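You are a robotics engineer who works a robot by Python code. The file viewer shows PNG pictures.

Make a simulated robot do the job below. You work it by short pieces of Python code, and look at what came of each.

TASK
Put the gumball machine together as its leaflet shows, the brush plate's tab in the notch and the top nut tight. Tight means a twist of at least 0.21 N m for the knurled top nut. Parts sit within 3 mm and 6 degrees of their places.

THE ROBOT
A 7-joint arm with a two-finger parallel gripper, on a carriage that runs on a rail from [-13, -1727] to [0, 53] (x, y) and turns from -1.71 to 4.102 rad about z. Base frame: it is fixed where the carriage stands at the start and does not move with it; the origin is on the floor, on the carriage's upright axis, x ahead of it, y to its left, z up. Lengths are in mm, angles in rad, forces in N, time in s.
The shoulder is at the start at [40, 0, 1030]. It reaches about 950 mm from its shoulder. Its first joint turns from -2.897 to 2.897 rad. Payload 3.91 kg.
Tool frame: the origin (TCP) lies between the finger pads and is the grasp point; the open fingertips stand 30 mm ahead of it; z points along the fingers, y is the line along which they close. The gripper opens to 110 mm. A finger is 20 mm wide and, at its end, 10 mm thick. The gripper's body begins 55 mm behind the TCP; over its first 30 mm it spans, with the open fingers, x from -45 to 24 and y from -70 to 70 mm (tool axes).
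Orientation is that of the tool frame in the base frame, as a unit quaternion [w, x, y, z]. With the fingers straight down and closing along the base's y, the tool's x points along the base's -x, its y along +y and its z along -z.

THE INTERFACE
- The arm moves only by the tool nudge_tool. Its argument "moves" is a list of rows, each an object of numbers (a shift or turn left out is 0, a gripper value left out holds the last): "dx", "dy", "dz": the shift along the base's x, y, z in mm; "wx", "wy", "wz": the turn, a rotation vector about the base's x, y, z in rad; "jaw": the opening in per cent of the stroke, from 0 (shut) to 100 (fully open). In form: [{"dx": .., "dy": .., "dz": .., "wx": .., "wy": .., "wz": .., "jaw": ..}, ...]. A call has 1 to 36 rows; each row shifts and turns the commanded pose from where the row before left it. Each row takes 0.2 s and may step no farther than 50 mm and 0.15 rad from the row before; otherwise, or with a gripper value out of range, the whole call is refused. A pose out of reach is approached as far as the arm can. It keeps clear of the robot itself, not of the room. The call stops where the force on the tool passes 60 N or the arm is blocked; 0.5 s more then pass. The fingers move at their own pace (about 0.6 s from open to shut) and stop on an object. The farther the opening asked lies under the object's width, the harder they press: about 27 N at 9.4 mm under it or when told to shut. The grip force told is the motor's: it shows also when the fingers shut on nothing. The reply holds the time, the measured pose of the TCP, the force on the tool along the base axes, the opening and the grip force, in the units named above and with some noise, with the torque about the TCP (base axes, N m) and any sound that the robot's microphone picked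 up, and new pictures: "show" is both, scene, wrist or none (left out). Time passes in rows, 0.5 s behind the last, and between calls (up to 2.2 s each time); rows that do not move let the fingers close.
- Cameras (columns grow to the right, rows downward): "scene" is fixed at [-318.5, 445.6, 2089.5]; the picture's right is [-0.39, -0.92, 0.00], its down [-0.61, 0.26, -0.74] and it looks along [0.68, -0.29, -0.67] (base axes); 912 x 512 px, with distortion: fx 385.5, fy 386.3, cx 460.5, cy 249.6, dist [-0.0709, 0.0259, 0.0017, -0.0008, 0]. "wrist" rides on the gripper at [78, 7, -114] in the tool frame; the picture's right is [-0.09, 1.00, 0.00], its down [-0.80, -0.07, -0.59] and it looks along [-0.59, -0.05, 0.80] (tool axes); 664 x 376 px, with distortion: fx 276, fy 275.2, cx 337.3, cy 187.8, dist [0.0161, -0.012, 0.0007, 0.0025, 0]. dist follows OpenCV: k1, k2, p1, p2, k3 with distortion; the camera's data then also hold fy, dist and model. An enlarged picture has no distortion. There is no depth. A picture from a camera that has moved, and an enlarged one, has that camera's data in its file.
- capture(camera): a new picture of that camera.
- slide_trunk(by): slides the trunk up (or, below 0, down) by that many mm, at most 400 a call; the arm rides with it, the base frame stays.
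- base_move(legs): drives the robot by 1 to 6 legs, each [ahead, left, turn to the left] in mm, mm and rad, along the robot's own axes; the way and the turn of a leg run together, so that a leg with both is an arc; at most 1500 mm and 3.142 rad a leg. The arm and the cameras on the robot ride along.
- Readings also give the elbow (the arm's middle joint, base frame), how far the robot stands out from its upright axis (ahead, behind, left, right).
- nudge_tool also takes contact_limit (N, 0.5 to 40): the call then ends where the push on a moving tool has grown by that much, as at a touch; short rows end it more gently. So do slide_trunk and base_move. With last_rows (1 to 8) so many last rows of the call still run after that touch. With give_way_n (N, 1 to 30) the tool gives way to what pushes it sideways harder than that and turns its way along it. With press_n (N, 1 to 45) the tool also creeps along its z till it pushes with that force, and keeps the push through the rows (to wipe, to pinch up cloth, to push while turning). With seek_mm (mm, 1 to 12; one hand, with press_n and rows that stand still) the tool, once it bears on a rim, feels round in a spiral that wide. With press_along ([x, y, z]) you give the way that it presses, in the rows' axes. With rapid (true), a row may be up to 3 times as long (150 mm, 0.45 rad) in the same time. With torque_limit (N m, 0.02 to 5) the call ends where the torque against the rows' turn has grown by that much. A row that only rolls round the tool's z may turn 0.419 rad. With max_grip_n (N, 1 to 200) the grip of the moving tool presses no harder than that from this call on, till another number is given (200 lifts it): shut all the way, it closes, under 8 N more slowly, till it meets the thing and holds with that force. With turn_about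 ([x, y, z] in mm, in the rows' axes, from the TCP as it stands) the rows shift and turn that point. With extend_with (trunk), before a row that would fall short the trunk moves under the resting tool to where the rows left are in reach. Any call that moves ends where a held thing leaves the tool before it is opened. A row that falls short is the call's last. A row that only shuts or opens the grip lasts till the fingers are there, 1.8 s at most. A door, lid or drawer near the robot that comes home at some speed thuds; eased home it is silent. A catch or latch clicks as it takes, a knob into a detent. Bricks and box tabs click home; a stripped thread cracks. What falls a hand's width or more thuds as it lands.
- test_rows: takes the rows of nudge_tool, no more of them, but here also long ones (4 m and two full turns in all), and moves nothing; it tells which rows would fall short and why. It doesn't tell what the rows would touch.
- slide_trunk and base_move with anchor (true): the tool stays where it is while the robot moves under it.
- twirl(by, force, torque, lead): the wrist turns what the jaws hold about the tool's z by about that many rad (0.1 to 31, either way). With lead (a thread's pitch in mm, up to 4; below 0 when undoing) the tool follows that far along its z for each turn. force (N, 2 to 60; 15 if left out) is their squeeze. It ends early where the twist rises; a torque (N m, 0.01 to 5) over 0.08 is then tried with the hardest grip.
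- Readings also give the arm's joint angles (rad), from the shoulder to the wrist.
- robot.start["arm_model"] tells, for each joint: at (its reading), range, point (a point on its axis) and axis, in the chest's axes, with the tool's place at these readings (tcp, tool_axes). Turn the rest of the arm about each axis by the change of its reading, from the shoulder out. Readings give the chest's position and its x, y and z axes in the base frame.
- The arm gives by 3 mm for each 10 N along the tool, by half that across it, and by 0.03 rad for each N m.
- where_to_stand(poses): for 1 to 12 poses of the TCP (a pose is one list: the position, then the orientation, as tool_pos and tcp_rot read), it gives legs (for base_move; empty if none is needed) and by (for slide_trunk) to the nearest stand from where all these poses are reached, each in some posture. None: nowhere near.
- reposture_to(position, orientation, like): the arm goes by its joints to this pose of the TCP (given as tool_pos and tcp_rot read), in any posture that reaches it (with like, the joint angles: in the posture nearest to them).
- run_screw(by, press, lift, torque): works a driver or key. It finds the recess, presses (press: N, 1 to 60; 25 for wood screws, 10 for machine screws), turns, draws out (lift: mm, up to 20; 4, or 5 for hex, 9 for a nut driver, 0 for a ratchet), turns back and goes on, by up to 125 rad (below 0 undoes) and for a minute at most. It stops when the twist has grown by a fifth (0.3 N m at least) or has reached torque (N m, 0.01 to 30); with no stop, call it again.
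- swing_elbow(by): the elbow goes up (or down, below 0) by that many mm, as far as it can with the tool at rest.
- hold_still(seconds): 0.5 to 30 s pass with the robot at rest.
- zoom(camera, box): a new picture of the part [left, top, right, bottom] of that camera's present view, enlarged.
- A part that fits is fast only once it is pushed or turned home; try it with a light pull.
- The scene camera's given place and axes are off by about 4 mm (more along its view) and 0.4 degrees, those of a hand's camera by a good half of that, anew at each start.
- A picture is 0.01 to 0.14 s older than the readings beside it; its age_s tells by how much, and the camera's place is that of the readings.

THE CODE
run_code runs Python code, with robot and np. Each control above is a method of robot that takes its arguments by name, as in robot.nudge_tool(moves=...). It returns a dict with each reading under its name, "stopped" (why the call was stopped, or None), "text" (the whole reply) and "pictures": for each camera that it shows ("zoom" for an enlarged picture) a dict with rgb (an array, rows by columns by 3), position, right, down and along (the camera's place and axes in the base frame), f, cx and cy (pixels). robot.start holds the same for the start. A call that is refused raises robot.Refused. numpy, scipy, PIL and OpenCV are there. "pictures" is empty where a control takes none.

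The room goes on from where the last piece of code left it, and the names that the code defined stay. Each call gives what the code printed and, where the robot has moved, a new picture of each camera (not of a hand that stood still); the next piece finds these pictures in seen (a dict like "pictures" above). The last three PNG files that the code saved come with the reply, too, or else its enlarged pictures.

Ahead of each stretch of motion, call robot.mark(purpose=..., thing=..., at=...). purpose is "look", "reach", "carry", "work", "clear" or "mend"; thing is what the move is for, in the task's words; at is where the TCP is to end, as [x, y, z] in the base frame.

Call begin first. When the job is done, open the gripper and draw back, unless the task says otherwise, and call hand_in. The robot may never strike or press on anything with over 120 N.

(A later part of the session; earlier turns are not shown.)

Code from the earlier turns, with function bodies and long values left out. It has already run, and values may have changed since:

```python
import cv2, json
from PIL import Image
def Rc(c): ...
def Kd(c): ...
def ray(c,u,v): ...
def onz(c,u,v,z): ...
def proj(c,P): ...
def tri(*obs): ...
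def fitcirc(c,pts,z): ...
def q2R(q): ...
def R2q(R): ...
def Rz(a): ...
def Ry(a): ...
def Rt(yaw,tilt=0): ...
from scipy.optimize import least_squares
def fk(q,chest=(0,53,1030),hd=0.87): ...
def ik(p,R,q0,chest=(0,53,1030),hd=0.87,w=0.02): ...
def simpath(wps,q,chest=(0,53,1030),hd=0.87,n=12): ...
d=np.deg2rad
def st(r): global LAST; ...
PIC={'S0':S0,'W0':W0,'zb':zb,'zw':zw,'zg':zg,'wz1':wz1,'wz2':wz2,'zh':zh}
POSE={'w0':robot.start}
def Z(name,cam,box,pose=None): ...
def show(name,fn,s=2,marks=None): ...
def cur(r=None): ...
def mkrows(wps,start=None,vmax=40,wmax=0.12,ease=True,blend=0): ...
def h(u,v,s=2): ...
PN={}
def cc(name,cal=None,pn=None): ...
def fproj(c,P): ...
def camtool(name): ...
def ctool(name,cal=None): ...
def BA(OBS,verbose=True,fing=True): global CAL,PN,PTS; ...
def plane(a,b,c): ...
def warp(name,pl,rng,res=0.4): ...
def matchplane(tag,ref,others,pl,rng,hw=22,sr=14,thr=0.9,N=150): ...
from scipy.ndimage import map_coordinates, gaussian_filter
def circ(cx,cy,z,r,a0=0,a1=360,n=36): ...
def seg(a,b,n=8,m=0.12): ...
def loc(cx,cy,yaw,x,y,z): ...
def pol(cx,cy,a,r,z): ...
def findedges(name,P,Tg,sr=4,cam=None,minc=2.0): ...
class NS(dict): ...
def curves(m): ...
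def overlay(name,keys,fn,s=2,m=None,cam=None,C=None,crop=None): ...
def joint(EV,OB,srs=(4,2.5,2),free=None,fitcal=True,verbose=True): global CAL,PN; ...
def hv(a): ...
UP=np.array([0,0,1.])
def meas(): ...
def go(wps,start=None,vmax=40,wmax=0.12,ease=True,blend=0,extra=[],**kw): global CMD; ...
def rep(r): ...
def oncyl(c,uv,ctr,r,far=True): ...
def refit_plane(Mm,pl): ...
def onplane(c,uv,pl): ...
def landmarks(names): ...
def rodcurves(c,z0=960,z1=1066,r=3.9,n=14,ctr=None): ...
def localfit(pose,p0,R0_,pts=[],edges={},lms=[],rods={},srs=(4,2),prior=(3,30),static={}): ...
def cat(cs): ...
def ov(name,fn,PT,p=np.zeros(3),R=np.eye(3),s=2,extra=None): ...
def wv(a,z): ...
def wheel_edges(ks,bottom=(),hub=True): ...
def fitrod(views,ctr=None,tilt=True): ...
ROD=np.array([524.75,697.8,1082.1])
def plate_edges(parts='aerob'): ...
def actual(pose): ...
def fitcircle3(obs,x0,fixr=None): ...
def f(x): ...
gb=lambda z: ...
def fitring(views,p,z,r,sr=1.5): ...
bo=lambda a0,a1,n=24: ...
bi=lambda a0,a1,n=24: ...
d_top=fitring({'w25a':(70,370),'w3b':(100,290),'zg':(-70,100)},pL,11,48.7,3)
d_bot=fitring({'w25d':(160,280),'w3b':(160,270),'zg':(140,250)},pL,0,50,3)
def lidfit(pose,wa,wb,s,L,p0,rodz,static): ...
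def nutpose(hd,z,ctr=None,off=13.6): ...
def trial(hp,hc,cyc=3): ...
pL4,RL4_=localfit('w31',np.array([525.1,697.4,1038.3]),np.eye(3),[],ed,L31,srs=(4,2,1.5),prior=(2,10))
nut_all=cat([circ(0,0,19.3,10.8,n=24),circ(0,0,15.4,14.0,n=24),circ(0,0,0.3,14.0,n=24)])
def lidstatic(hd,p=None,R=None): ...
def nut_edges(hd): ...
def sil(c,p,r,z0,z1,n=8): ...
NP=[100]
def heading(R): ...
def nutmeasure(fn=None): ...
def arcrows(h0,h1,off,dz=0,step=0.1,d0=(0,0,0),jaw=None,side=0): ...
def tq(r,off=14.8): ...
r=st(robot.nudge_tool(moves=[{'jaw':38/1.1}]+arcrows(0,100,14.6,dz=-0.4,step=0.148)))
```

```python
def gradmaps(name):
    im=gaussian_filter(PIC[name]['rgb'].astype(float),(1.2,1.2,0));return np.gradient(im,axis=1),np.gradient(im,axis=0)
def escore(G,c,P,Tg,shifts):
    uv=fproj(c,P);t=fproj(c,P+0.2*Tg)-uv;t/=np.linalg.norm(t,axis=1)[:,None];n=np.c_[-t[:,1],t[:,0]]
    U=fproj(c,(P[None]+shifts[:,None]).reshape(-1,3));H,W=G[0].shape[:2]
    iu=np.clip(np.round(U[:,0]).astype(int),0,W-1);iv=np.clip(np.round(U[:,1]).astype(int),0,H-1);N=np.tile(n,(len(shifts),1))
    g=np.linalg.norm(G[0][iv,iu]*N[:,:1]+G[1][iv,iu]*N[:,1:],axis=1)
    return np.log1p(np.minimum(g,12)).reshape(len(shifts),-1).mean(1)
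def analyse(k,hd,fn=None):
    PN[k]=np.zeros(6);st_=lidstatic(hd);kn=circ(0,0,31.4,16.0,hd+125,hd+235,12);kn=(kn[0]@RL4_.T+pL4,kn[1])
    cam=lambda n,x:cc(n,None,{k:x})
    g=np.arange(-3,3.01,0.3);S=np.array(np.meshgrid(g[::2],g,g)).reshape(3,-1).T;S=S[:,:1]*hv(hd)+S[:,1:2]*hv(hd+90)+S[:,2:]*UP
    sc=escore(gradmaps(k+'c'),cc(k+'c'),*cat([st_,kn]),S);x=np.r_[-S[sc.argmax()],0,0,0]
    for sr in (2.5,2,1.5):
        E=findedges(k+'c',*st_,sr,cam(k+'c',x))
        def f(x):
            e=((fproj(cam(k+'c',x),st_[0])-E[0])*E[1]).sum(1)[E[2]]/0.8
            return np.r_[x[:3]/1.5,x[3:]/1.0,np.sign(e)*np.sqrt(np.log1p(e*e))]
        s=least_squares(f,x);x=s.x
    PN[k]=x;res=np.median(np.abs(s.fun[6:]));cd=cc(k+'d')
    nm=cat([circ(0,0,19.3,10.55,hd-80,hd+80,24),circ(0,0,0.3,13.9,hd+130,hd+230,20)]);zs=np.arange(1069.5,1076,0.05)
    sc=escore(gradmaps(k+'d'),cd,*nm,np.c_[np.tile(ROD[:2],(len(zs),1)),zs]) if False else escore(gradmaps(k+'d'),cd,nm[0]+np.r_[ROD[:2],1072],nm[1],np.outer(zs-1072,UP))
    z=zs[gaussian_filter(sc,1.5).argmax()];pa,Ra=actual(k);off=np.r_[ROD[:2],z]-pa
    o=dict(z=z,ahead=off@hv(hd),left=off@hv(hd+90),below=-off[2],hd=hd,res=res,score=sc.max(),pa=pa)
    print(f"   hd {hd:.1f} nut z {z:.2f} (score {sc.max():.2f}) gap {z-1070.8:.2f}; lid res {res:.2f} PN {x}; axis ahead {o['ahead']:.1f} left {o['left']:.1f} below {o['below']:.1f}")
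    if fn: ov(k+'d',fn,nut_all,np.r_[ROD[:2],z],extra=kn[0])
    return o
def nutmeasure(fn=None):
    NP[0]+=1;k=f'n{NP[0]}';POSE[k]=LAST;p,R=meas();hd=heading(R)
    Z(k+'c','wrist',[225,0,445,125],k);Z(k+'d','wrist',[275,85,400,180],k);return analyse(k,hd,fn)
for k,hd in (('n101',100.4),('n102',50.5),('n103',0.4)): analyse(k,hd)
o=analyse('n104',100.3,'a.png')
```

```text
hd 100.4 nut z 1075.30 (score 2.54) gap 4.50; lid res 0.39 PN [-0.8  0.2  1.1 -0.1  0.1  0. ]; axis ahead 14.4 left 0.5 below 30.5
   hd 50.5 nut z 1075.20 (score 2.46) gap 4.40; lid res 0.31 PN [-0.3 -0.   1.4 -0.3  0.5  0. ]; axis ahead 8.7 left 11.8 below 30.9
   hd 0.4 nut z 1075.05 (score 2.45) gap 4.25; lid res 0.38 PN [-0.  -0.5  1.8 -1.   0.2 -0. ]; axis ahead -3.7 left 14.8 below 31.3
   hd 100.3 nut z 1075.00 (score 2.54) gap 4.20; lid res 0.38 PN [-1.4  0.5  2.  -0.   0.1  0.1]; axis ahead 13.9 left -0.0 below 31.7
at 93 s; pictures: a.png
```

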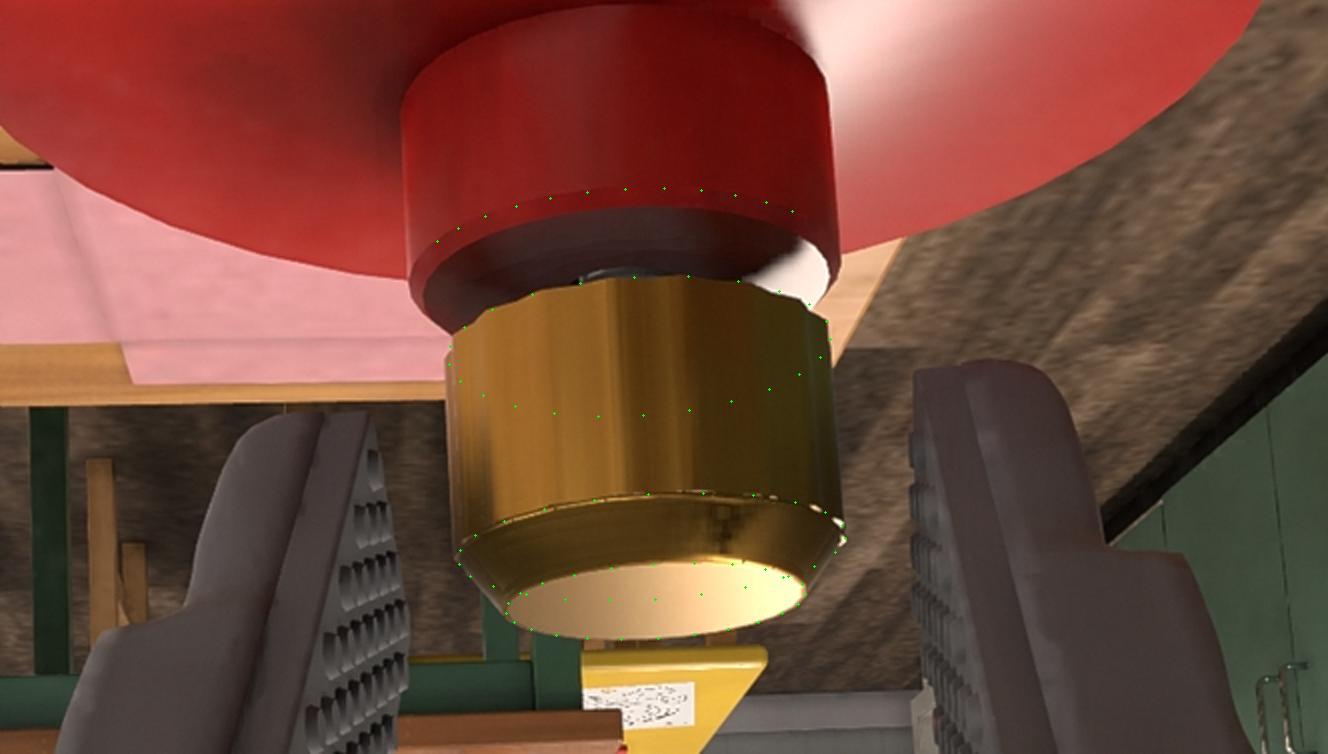

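```python
HD=100.0;ZL=[1075.3,1075.0]
def stroke(o,h1=0,step=0.13,tl=0.2,lead=0.4):
    global HD
    rows=[{'jaw':0}]+arcrows(HD,h1,o['ahead'],dz=-lead*(HD-h1)/100,step=step)
    r=robot.nudge_tool(moves=rows,torque_limit=tl);globals()['LAST']=r
    print('stroke t',r['t'],'F',r['wrist_force'],'T',r['ft_torque'],'twist %.3f'%tq(r,o['ahead']),'w',r['grip_width'],'J',r['joint angles'],r['stopped'],[l for l in r['text'].split('\n') if 'sound' in l or 'heard' in l])
    HD=h1 if r['stopped'] is None else heading(meas()[1]);return r
def back_(o,h0=100,corr=np.zeros(3)):
    global HD
    r=robot.nudge_tool(moves=[{'jaw':38/1.1}]+arcrows(HD,h0,o['ahead'],step=0.148,d0=corr));globals()['LAST']=r;HD=h0
    print('back t',r['t'],'F',r['wrist_force'],r['stopped']);return r
def corr_of(o):
    e=(o['ahead']-14.0)*hv(100)+o['left']*hv(190)-(o['below']-31.8)*UP
    return 0.7*e if np.linalg.norm(e)>0.6 else np.zeros(3)
for i in range(2):
    r=stroke(o)
    if r['stopped']: break
    back_(o,corr=corr_of(o));o=nutmeasure('a.png');ZL.append(o['z'])
```

```text
stroke t 96.3 F [-2.6, 0.3, 0.0] T [-0.01, 0.04, 0.04] twist 0.036 w 27.1 J [-0.126, 1.004, 0.15, 0.813, -0.929, 1.08, 1.414] None []
back t 99.8 F [-0.2, 0.2, 0.5] None
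   hd 99.9 nut z 1074.70 (score 2.50) gap 3.90; lid res 0.36 PN [-0.6  0.4  0.6 -0.   0.4  0. ]; axis ahead 13.7 left 0.5 below 32.4
stroke t 103.8 F [-2.2, 2.7, 0.0] T [0.02, 0.16, 0.0] twist -0.037 w 26.7 J [-0.122, 1.005, 0.162, 0.813, -0.939, 1.086, 1.415] None []
back t 107.2 F [-0.6, -0.4, 0.3] None
   hd 100.1 nut z 1074.40 (score 2.53) gap 3.60; lid res 0.37 PN [ 0.2  0.6  2.3  0.1 -0.2 -0. ]; axis ahead 13.6 left 0.1 below 31.6
at 107 s; pictures: scene, wrist, a.png
```

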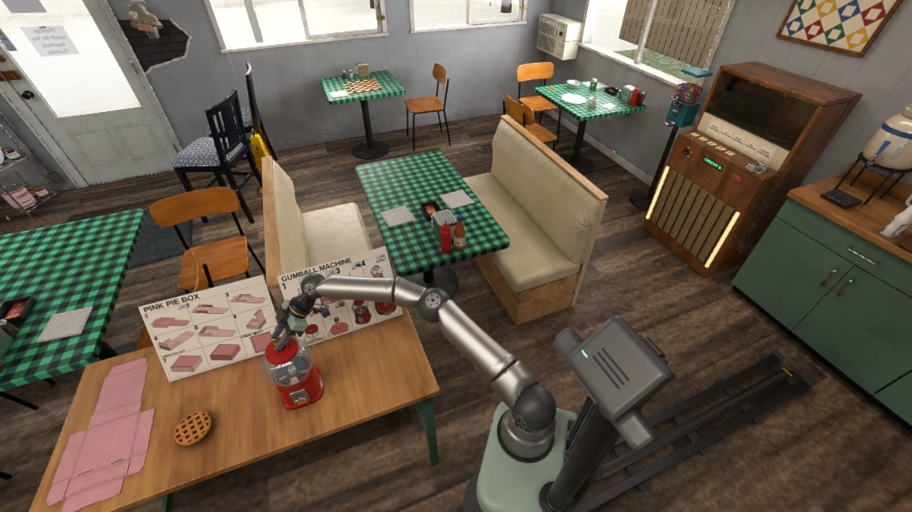

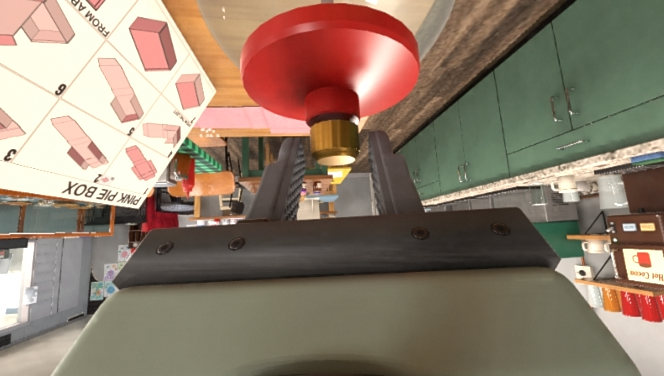

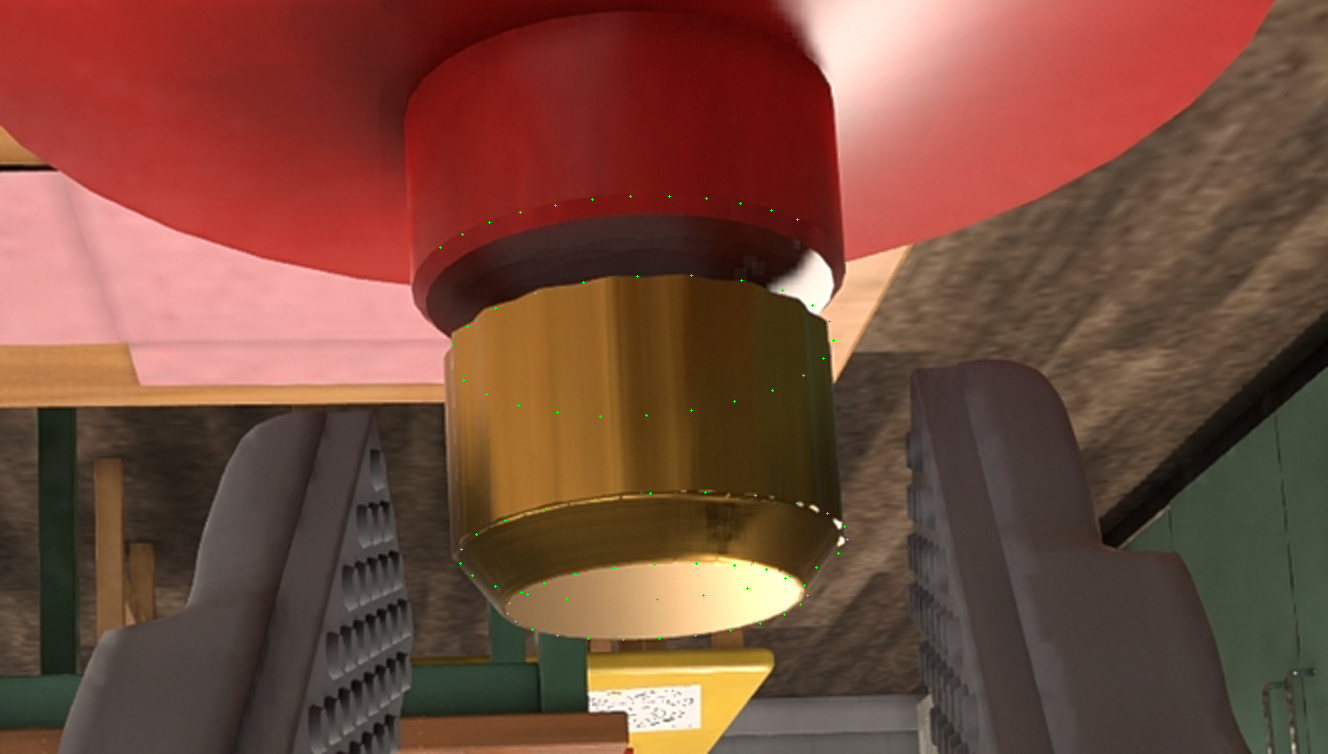

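```python
for i in range(9):
    if o['z']-1070.8<1.0 or o['score']<2.0 or abs(o['left'])>2 or abs(o['ahead']-14)>2.5: break
    r=stroke(o,lead=0.33,step=0.14)
    if r['stopped']: break
    back_(o,corr=corr_of(o));o=nutmeasure('a.png');ZL.append(o['z'])
    if ZL[-2]-ZL[-1]<0.1: print('no advance');break
print(np.round(ZL,2).tolist())
```

```text
stroke t 110.8 F [-1.7, 3.1, -0.1] T [0.11, 0.18, 0.06] twist 0.018 w 27.0 J [-0.131, 1.002, 0.134, 0.819, -0.918, 1.073, 1.414] None []
back t 114.7 F [0.5, 0.1, -0.3] None
   hd 100.1 nut z 1074.05 (score 2.54) gap 3.25; lid res 0.36 PN [-0.6  0.4  1.  -0.   0.4  0. ]; axis ahead 13.3 left -0.1 below 32.5
stroke t 118.2 F [-3.6, 2.5, -0.3] T [0.04, 0.17, 0.08] twist 0.046 w 27.1 J [-0.141, 1.0, 0.108, 0.819, -0.892, 1.063, 1.401] None []
back t 122.1 F [-0.2, -0.2, 0.2] None
   hd 100.4 nut z 1073.75 (score 2.53) gap 2.95; lid res 0.38 PN [-0.3  0.3  1.6 -0.2  0.2  0. ]; axis ahead 15.5 left 0.6 below 32.6
stroke t 125.7 F [-1.9, 1.8, 0.3] T [-0.04, 0.0, 0.05] twist 0.022 w 26.9 J [-0.154, 0.998, 0.086, 0.826, -0.876, 1.059, 1.408] None []
back t 129.2 F [0.6, 0.0, 0.7] None
   hd 99.7 nut z 1073.45 (score 2.49) gap 2.65; lid res 0.39 PN [-0.1  1.4  1.6 -0.2  1.  -0. ]; axis ahead 14.4 left -0.3 below 31.1
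stroke t 132.8 F [-2.0, 4.0, 0.4] T [-0.03, -0.03, 0.05] twist -0.008 w 27.2 J [-0.155, 0.998, 0.077, 0.824, -0.864, 1.054, 1.403] None []
back t 136.8 F [0.3, 0.4, -0.1] None
   hd 99.7 nut z 1073.20 (score 1.98) gap 2.40; lid res 0.41 PN [-0.5 -0.2  0.8 -0.3  0.7  0. ]; axis ahead 13.6 left 1.7 below 33.5
[1075.3, 1075.0, 1074.7, 1074.4, 1074.05, 1073.75, 1073.45, 1073.2]
at 137 s; pictures: scene, wrist, a.png
```

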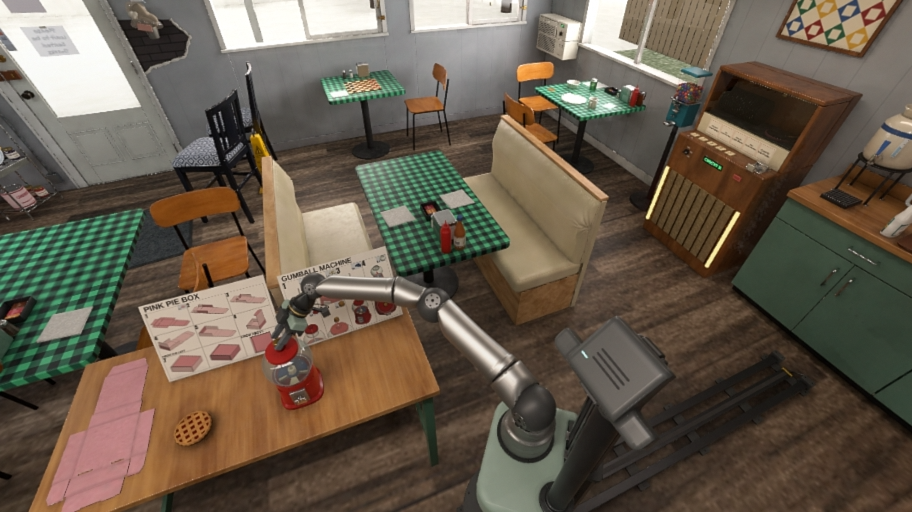

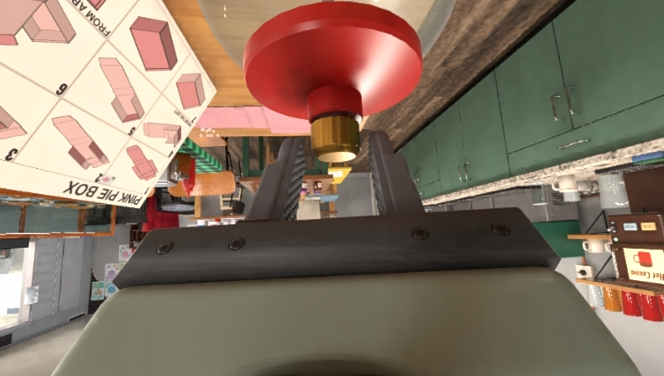

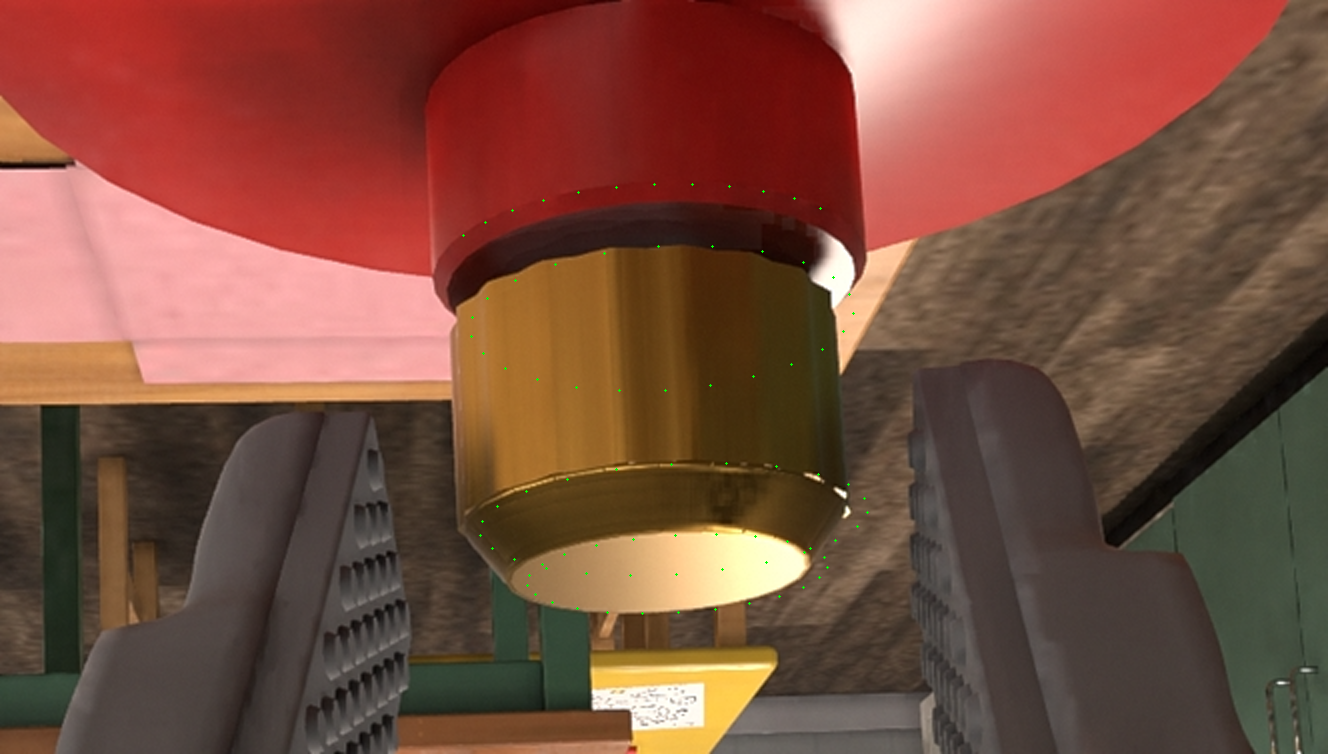

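```python
Z('s40','scene',[255,320,340,400]);Z('s40b','scene',[258,335,338,415])
a=PIC['s32']['rgb'].astype(float);b=PIC['s40']['rgb'].astype(float)
def shift(a,b,box):
    x0,y0,x1,y1=box;ga=cv2.cvtColor(a.astype(np.float32),cv2.COLOR_RGB2GRAY);gb=cv2.cvtColor(b.astype(np.float32),cv2.COLOR_RGB2GRAY)
    c=cv2.matchTemplate(gb[y0-12:y1+12,x0-12:x1+12],ga[y0:y1,x0:x1],cv2.TM_CCOEFF_NORMED);_,mx,_,(i,j)=cv2.minMaxLoc(c)
    i=min(max(i,1),23);j=min(max(j,1),23)
    return round(float(i-12+(c[j,i-1]-c[j,i+1])/(2*(c[j,i-1]-2*c[j,i]+c[j,i+1]))),2),round(float(j-12+(c[j-1,i]-c[j+1,i])/(2*(c[j-1,i]-2*c[j,i]+c[j+1,i]))),2),round(mx,2)
for nm,box in dict(coin=(395,425,530,500),hub=(385,290,470,365),foot=(560,295,635,470),leaflet=(100,20,230,110),lid=(240,200,330,290)).items(): print(nm,shift(a,b,box))
print('px per mm',PIC['s40']['f']/1450)
show('s40','a.png',1.5);Image.fromarray(np.clip(128+2*(b-a),0,255).astype(np.uint8)).resize((1368,771)).save('b.png')
```

```text
coin (-0.3, -0.19, 0.98)
hub (0.19, 0.24, 0.99)
foot (0.01, 0.11, 0.98)
leaflet (-0.0, -0.0, 1.0)
lid (0.96, 0.8, 0.97)
px per mm 1.6472413793103449
at 137 s; pictures: a.png, b.png
```

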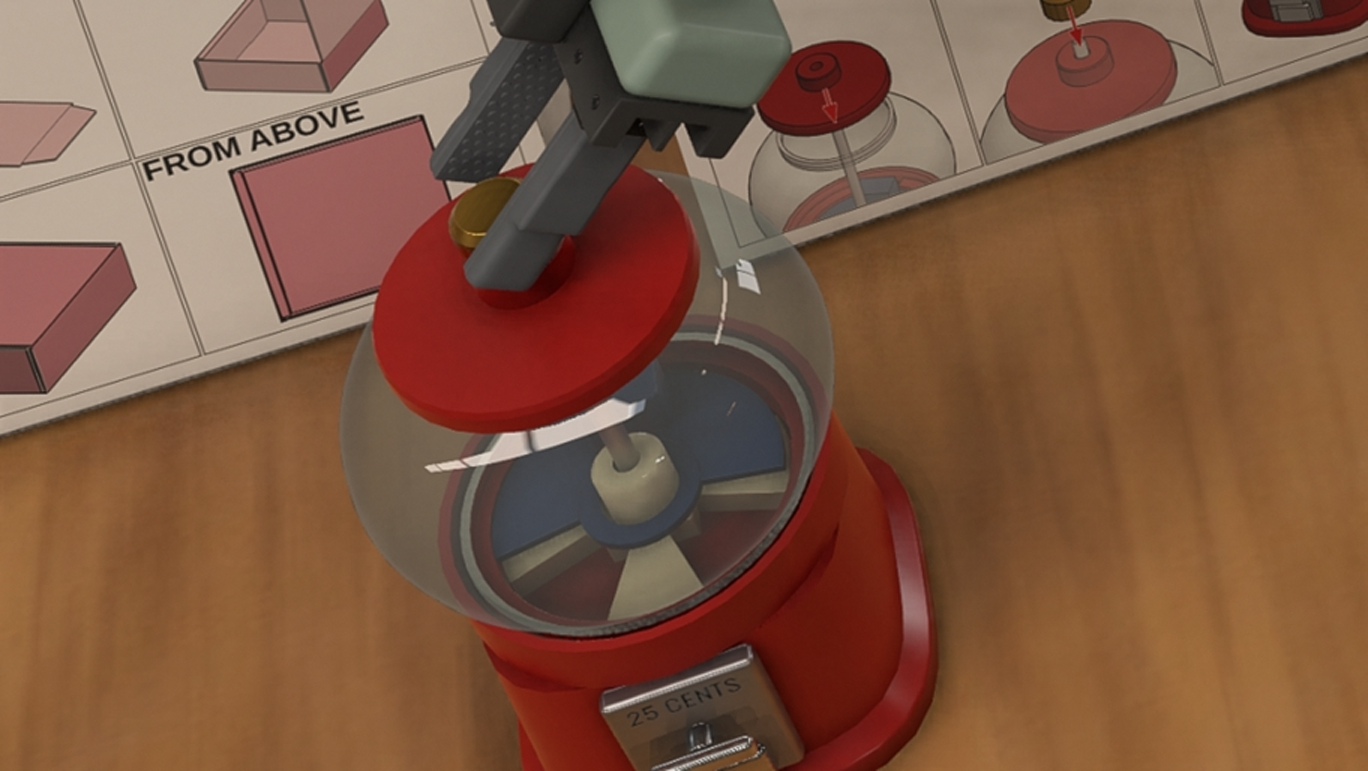

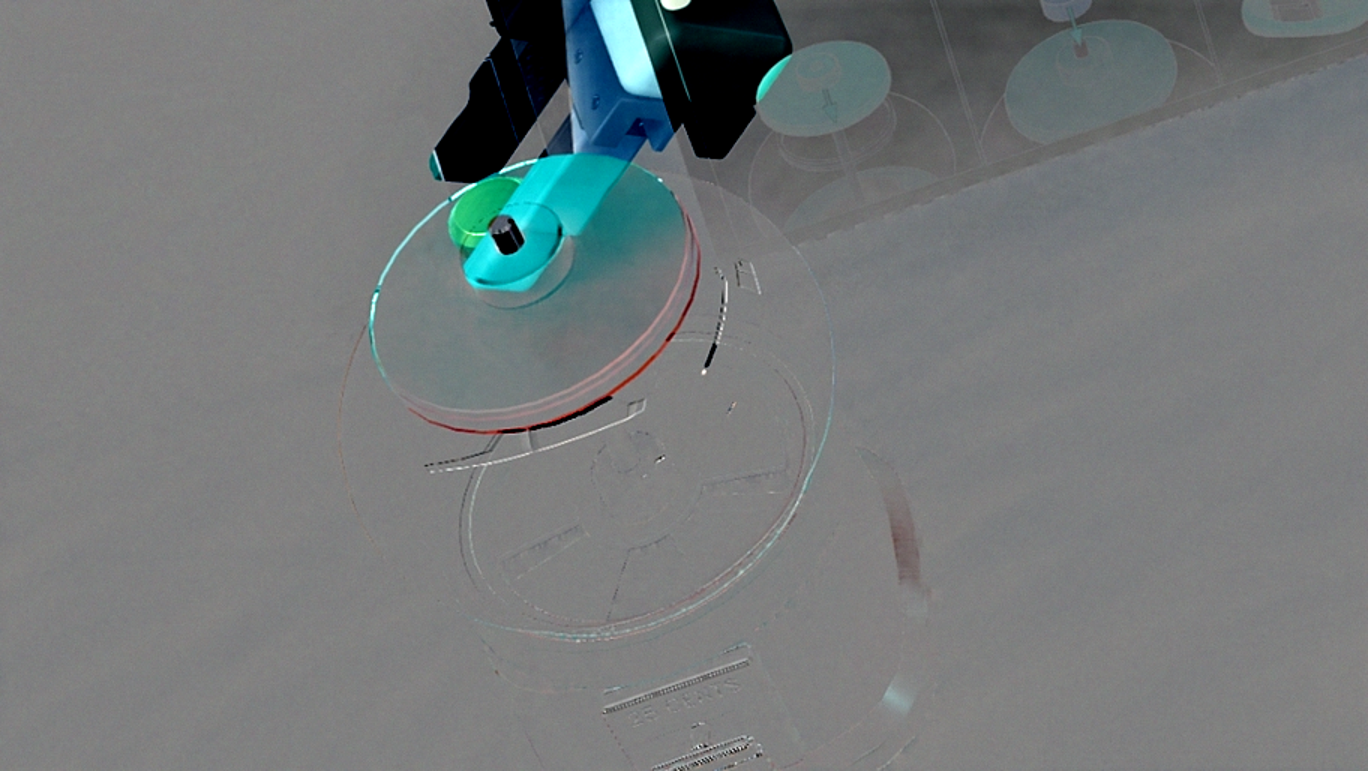

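```python
def lidscene(name):
    global pL4
    P,Tg=cat([circ(0,0,*d_top,30,105,20),circ(0,0,*d_bot,140,255,30)]);p=pL4.copy()
    for sr in (4,2,1.5):
        uv,nn,ok=findedges(name,P+p,Tg,sr);c=cc(name)
        s=least_squares(lambda x:((fproj(c,P+p+np.r_[x,0])-uv)*nn).sum(1)[ok],[0,0],loss='cauchy',f_scale=.7);p=p+np.r_[s.x,0]
    return p
LIDREF=np.array([525.37,697.83,1038.57]);pL4=LIDREF.copy();LB=LIDREF-lidscene('s32');print('bias',LB);RL4_=np.eye(3)
def analyse(k,hd,fn=None):
    PN[k]=np.zeros(6);st_=lidstatic(hd);kn=circ(0,0,31.4,16.0,hd+125,hd+235,12);kn=(kn[0]+pL4,kn[1])
    cam=lambda n,x:cc(n,None,{k:x})
    g=np.arange(-3,3.01,0.3);S=np.array(np.meshgrid(g[::2],g,g)).reshape(3,-1).T;S=S[:,:1]*hv(hd)+S[:,1:2]*hv(hd+90)+S[:,2:]*UP
    sc=escore(gradmaps(k+'c'),cc(k+'c'),*cat([st_,kn]),S);x=np.r_[-S[sc.argmax()],0,0,0]
    for sr in (2.5,2,1.5):
        E=findedges(k+'c',*st_,sr,cam(k+'c',x))
        def f(x):
            e=((fproj(cam(k+'c',x),st_[0])-E[0])*E[1]).sum(1)[E[2]]/0.8
            return np.r_[x[:3]/1.5,x[3:]/1.0,np.sign(e)*np.sqrt(np.log1p(e*e))]
        s=least_squares(f,x);x=s.x
    PN[k]=x;res=np.median(np.abs(s.fun[6:]));cd=cc(k+'d')
    nm=cat([circ(0,0,19.3,10.55,hd-100,hd+100,30),circ(0,0,0.3,13.9,hd+125,hd+235,20)]);zs=np.arange(1069.5,1076,0.05);ls=np.arange(-1.6,1.61,0.1)
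    S=(zs[:,None,None]-1072)*UP+ls[None,:,None]*hv(hd+90)
    sc=gaussian_filter(escore(gradmaps(k+'d'),cd,nm[0]+np.r_[ROD[:2],1072],nm[1],S.reshape(-1,3)).reshape(len(zs),len(ls)),1.0)
    i,j=np.unravel_index(sc.argmax(),sc.shape);z=zs[i];ctr=np.r_[ROD[:2],z]+ls[j]*hv(hd+90);pa,Ra=actual(k);off=ctr-pa
    o=dict(z=z,ahead=off@hv(hd),left=off@hv(hd+90),below=-off[2],hd=hd,res=res,score=sc.max(),pa=pa)
    print(f"   hd {hd:.1f} gap {z-1070.8:.2f} (score {sc.max():.2f}, side {ls[j]:.1f}); lid-rod {pL4[:2]-ROD[:2]} res {res:.2f} PN {x[:3]}; axis ahead {o['ahead']:.1f} left {o['left']:.1f} below {o['below']:.1f}")
    if fn: ov(k+'d',fn,nut_all,ctr,extra=kn[0])
    return o
def nutmeasure(fn=None):
    global pL4
    NP[0]+=1;k=f'n{NP[0]}';POSE[k]=LAST;p,R=meas();hd=heading(R)
    if hd>75: Z(k+'s','scene',[255,320,340,400]);pL4=lidscene(k+'s')+LB
    Z(k+'c','wrist',[225,0,445,125],k);Z(k+'d','wrist',[275,85,400,180],k);return analyse(k,hd,fn)
o=nutmeasure('a.png')
```

```text
bias [ 0.1 -0.   0. ]
   hd 99.7 gap 2.05 (score 2.54, side 0.0); lid-rod [-0.7 -0.6] res 0.36 PN [-1.8 -0.9  0.8]; axis ahead 14.0 left 0.2 below 33.8
at 137 s; pictures: a.png
```

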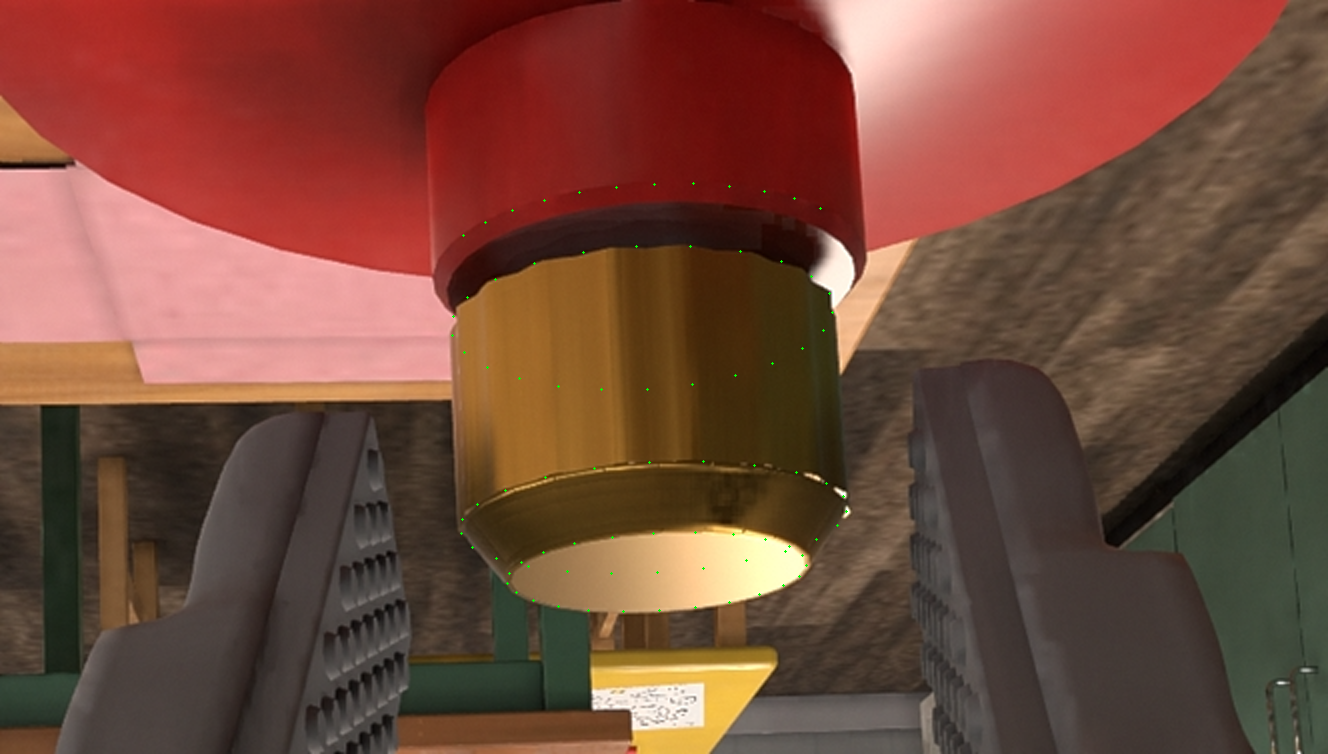

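```python
ZL[-1]=o['z']
def corr_of(o):
    e=(o['ahead']-14.0)*hv(100)+o['left']*hv(190)-(o['below']-32.0)*UP
    return 0.5*e if np.linalg.norm(e)>0.9 else np.zeros(3)
for i in range(5):
    if o['z']-1070.8<0.55 or o['score']<2.0 or abs(o['left'])>2 or abs(o['ahead']-14)>2.5: break
    r=stroke(o,lead=0.35,step=0.11)
    if r['stopped']: break
    back_(o,corr=corr_of(o));o=nutmeasure('a.png');ZL.append(o['z'])
    if ZL[-2]-ZL[-1]<0.1: print('no advance');break
print(np.round(ZL,2).tolist())
```

```text
stroke t 140.9 F [-0.6, 1.4, 0.4] T [0.0, 0.04, 0.04] twist 0.020 w 27.4 J [-0.154, 1.002, 0.077, 0.813, -0.86, 1.061, 1.391] None []
back t 144.4 F [0.4, 0.9, 0.6] None
   hd 100.1 gap 1.70 (score 2.54, side 0.0); lid-rod [-0.6 -0.6] res 0.40 PN [-0.6 -0.2  1.5]; axis ahead 13.4 left -1.4 below 33.7
stroke t 148.6 F [-2.5, 2.1, -0.4] T [0.0, 0.02, 0.05] twist 0.022 w 26.9 J [-0.157, 1.004, 0.068, 0.806, -0.852, 1.063, 1.393] None []
back t 152.1 F [-0.3, 0.3, -0.2] None
   hd 100.2 gap 1.40 (score 2.55, side 0.1); lid-rod [-0.7 -0.6] res 0.39 PN [-0.6 -0.3  1.3]; axis ahead 12.8 left 0.7 below 31.5
stroke t 156.2 F [-5.2, 2.6, -1.5] T [0.09, 0.24, 0.06] twist 0.027 w 27.2 J [-0.159, 1.005, 0.061, 0.812, -0.845, 1.054, 1.391] None []
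back t 160.3 F [-0.3, 0.6, -0.2] None
   hd 99.6 gap 1.05 (score 2.55, side 0.0); lid-rod [ 0.5 -0.3] res 0.36 PN [-2.4  0.6  1. ]; axis ahead 13.9 left 0.0 below 33.1
stroke t 164.6 F [-1.1, -0.2, 0.2] T [0.05, 0.05, -0.06] twist -0.057 w 26.8 J [-0.168, 1.005, 0.042, 0.808, -0.829, 1.054, 1.389] None []
back t 167.8 F [-0.4, 0.2, -1.0] None
   hd 100.1 gap 0.70 (score 2.55, side 0.0); lid-rod [ 0.5 -0.4] res 0.37 PN [-0.3  0.6  1.1]; axis ahead 14.8 left 0.1 below 32.4
stroke t 172.1 F [-2.9, 0.2, -0.1] T [0.07, 0.12, -0.04] twist -0.043 w 26.8 J [-0.18, 1.004, 0.019, 0.817, -0.817, 1.045, 1.398] None []
back t 175.6 F [0.3, -0.2, -0.7] None
   hd 99.6 gap 0.35 (score 2.52, side -0.1); lid-rod [ 0.5 -0.4] res 0.34 PN [-0.3  0.8  1.9]; axis ahead 14.2 left 0.4 below 31.3
[1075.3, 1075.0, 1074.7, 1074.4, 1074.05, 1073.75, 1073.45, 1072.85, 1072.5, 1072.2, 1071.85, 1071.5, 1071.15]
at 176 s; pictures: scene, wrist, a.png
```

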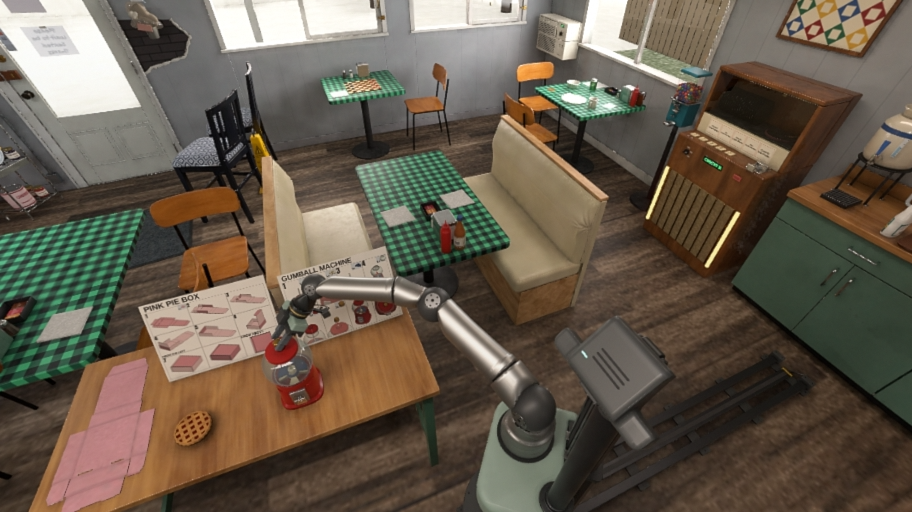

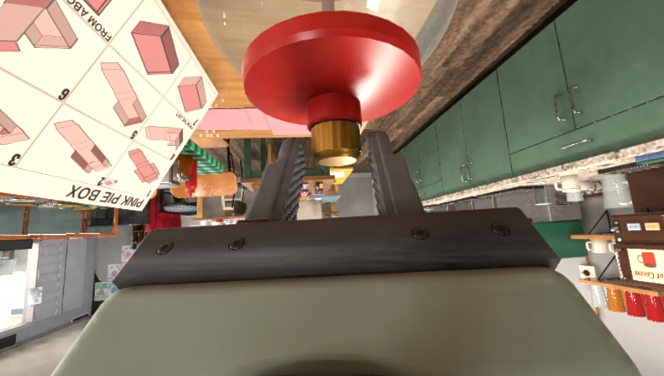

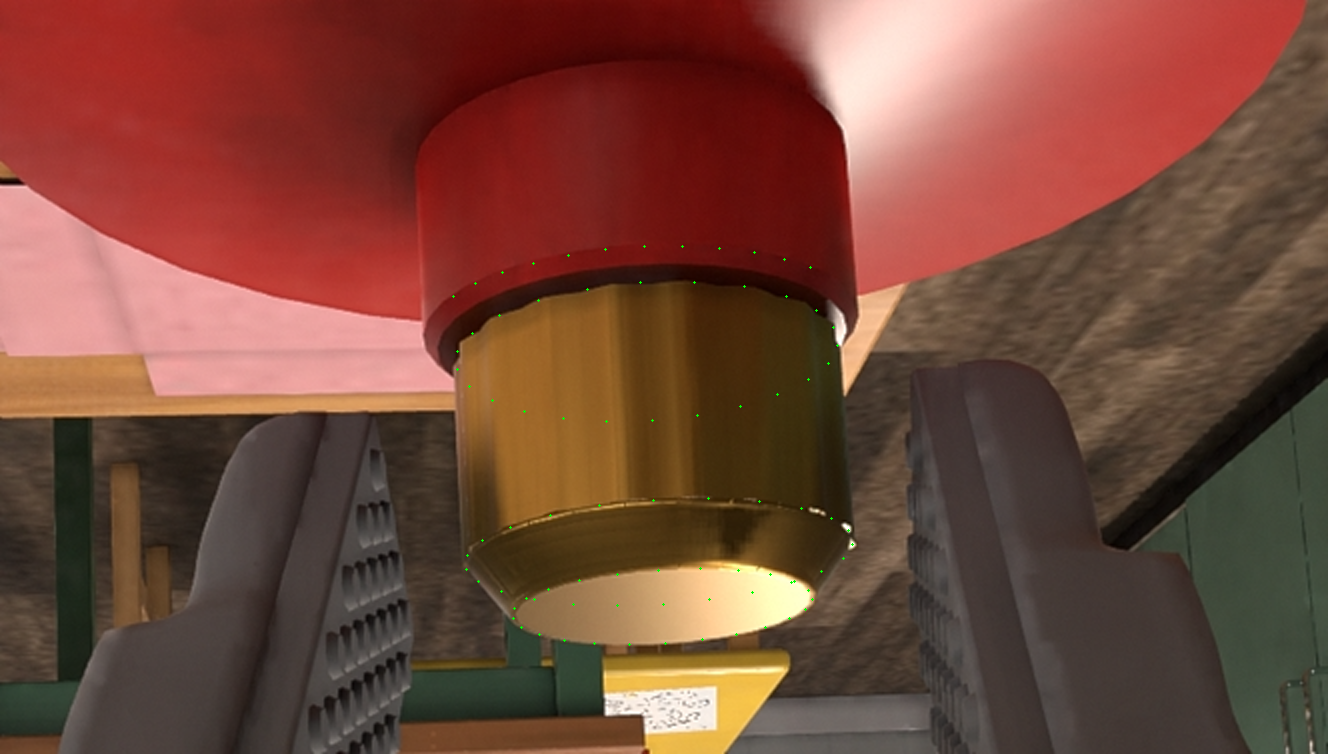

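```python
r=stroke(o,lead=0.35,step=0.06,tl=0.16);print(r['text']);print('heading',HD)
o2=nutmeasure('a.png')
```

```text
stroke t 182.3 F [-1.6, -2.2, 0.5] T [-0.04, -0.02, -0.05] twist -0.019 w 27.0 J [-0.176, 1.009, 0.026, 0.805, -0.817, 1.056, 1.389] None []
t: 182.3
tool_pos: [510.4, 698.1, 1100.2]
tcp_rot: [0.381, 0.002, 0.925, -0.002]
wrist_force: [-1.6, -2.2, 0.5]
ft_torque: [-0.04, -0.02, -0.05]
grip_width: 27.0
gripper_force: 27.1
joint angles: [-0.176, 1.009, 0.026, 0.805, -0.817, 1.056, 1.389]
elbow: [192.9, 382.2, 1302.2]
joints allow a turn about the tool's z of: [1.745, -4.363]
trunk travel left (down, up): [-573.0, 17.0]
robot x, y, heading: [-1.0, 58.5, 0.881]
stands out: [856.0, 1618.0, 285.0, 1354.0]
chest position: [0.4, 55.9, 1126.9]
chest axes: [[0.6392, 0.769, -0.0001], [-0.769, 0.6392, 0.0001], [0.0001, 0.0001, 1.0]]
heading 0
   hd -0.5 gap 0.10 (score 2.39, side -0.3); lid-rod [ 0.5 -0.4] res 0.40 PN [ 0.2 -0.4  2. ]; axis ahead 13.9 left -0.4 below 31.7
at 182 s; pictures: scene, wrist, a.png
```

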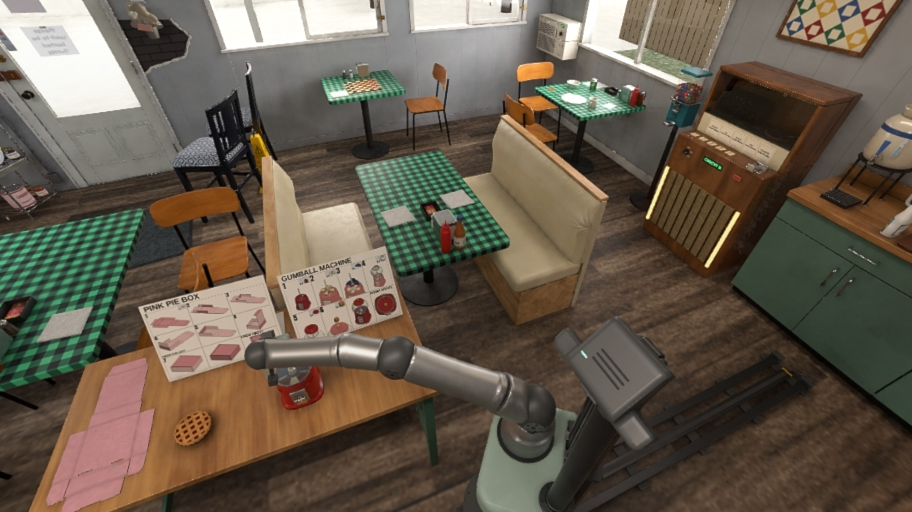

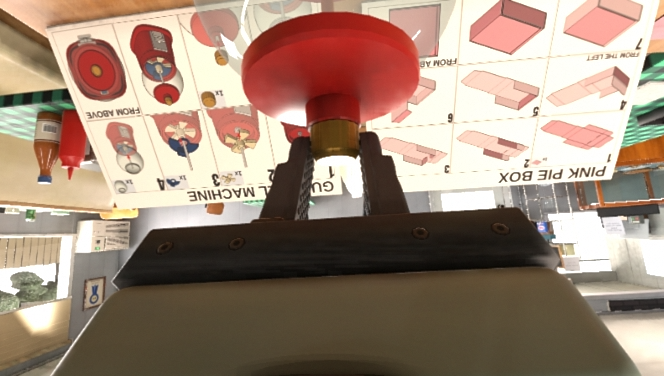

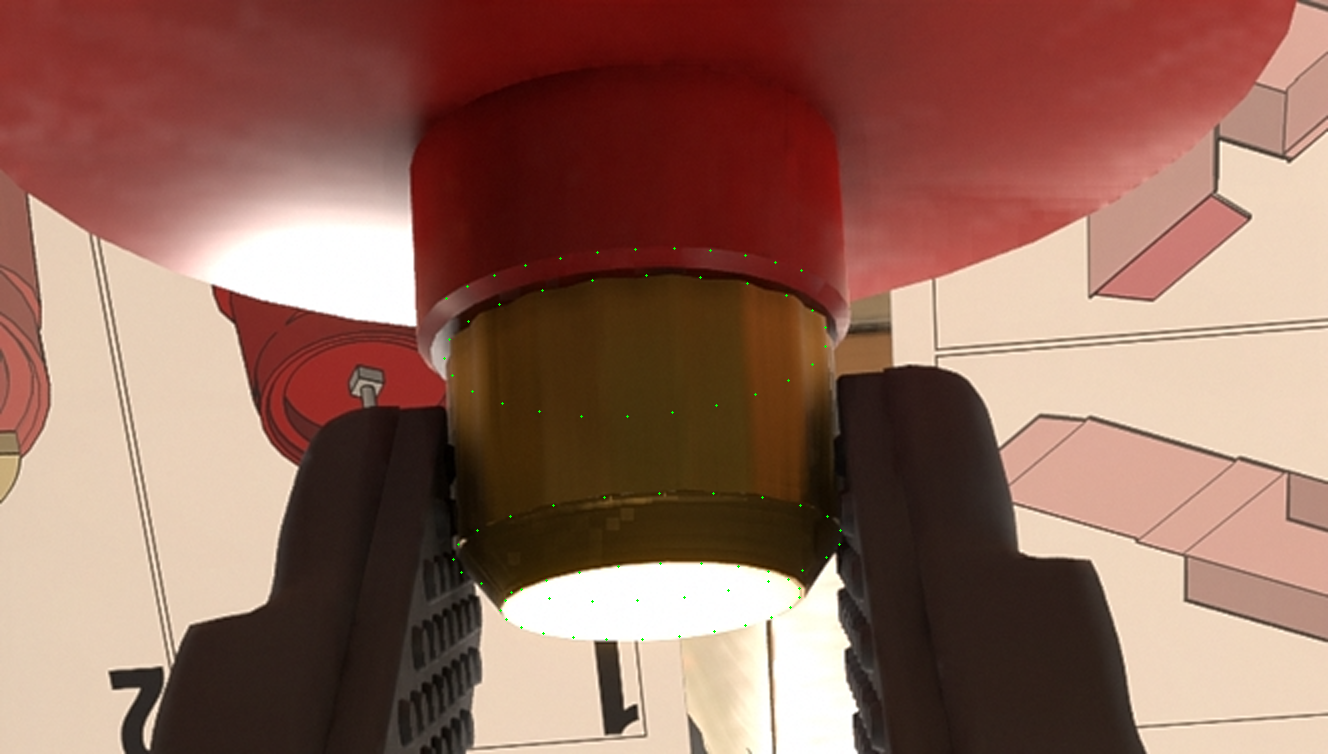

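```python
back_(o,corr=corr_of(o));o=nutmeasure('b.png');ZL.append(o['z'])
if o['score']>2.0 and abs(o['left'])<1.6 and abs(o['ahead']-14)<2.5 and o['below']>29.8:
    r=stroke(o,lead=0.3,step=0.06,tl=0.16);print(r['text']);print('heading',HD)
    o2=nutmeasure('a.png')
```

```text
back t 185.8 F [-0.2, 0.3, -0.5] None
   hd 99.7 gap 0.05 (score 2.48, side 0.0); lid-rod [ 0.5 -0.4] res 0.34 PN [-1.   0.   0.8]; axis ahead 14.5 left -0.6 below 32.6
stroke t 192.6 F [-0.2, -2.9, 0.1] T [-0.01, -0.05, 0.0] twist 0.042 w 27.4 J [-0.178, 1.011, 0.021, 0.805, -0.815, 1.054, 1.391] None []
t: 192.6
tool_pos: [509.4, 699.5, 1101.3]
tcp_rot: [0.381, 0.003, 0.925, -0.002]
wrist_force: [-0.2, -2.9, 0.1]
ft_torque: [-0.01, -0.05, 0.0]
grip_width: 27.4
gripper_force: 27.0
joint angles: [-0.178, 1.011, 0.021, 0.805, -0.815, 1.054, 1.391]
elbow: [195.6, 388.4, 1298.1]
joints allow a turn about the tool's z of: [1.745, -4.363]
trunk travel left (down, up): [-573.0, 17.0]
robot x, y, heading: [-1.0, 58.6, 0.881]
stands out: [856.0, 1618.0, 285.0, 1354.0]
chest position: [1.7, 56.2, 1129.5]
chest axes: [[0.6392, 0.769, 0.0], [-0.769, 0.6392, 0.0001], [0.0001, 0.0, 1.0]]
heading 0
   hd -0.5 gap -0.35 (score 2.23, side -0.2); lid-rod [ 0.5 -0.4] res 0.37 PN [-0.4 -0.1  1.8]; axis ahead 13.8 left -0.3 below 32.9
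at 193 s; pictures: scene, wrist, b.png, a.png
```

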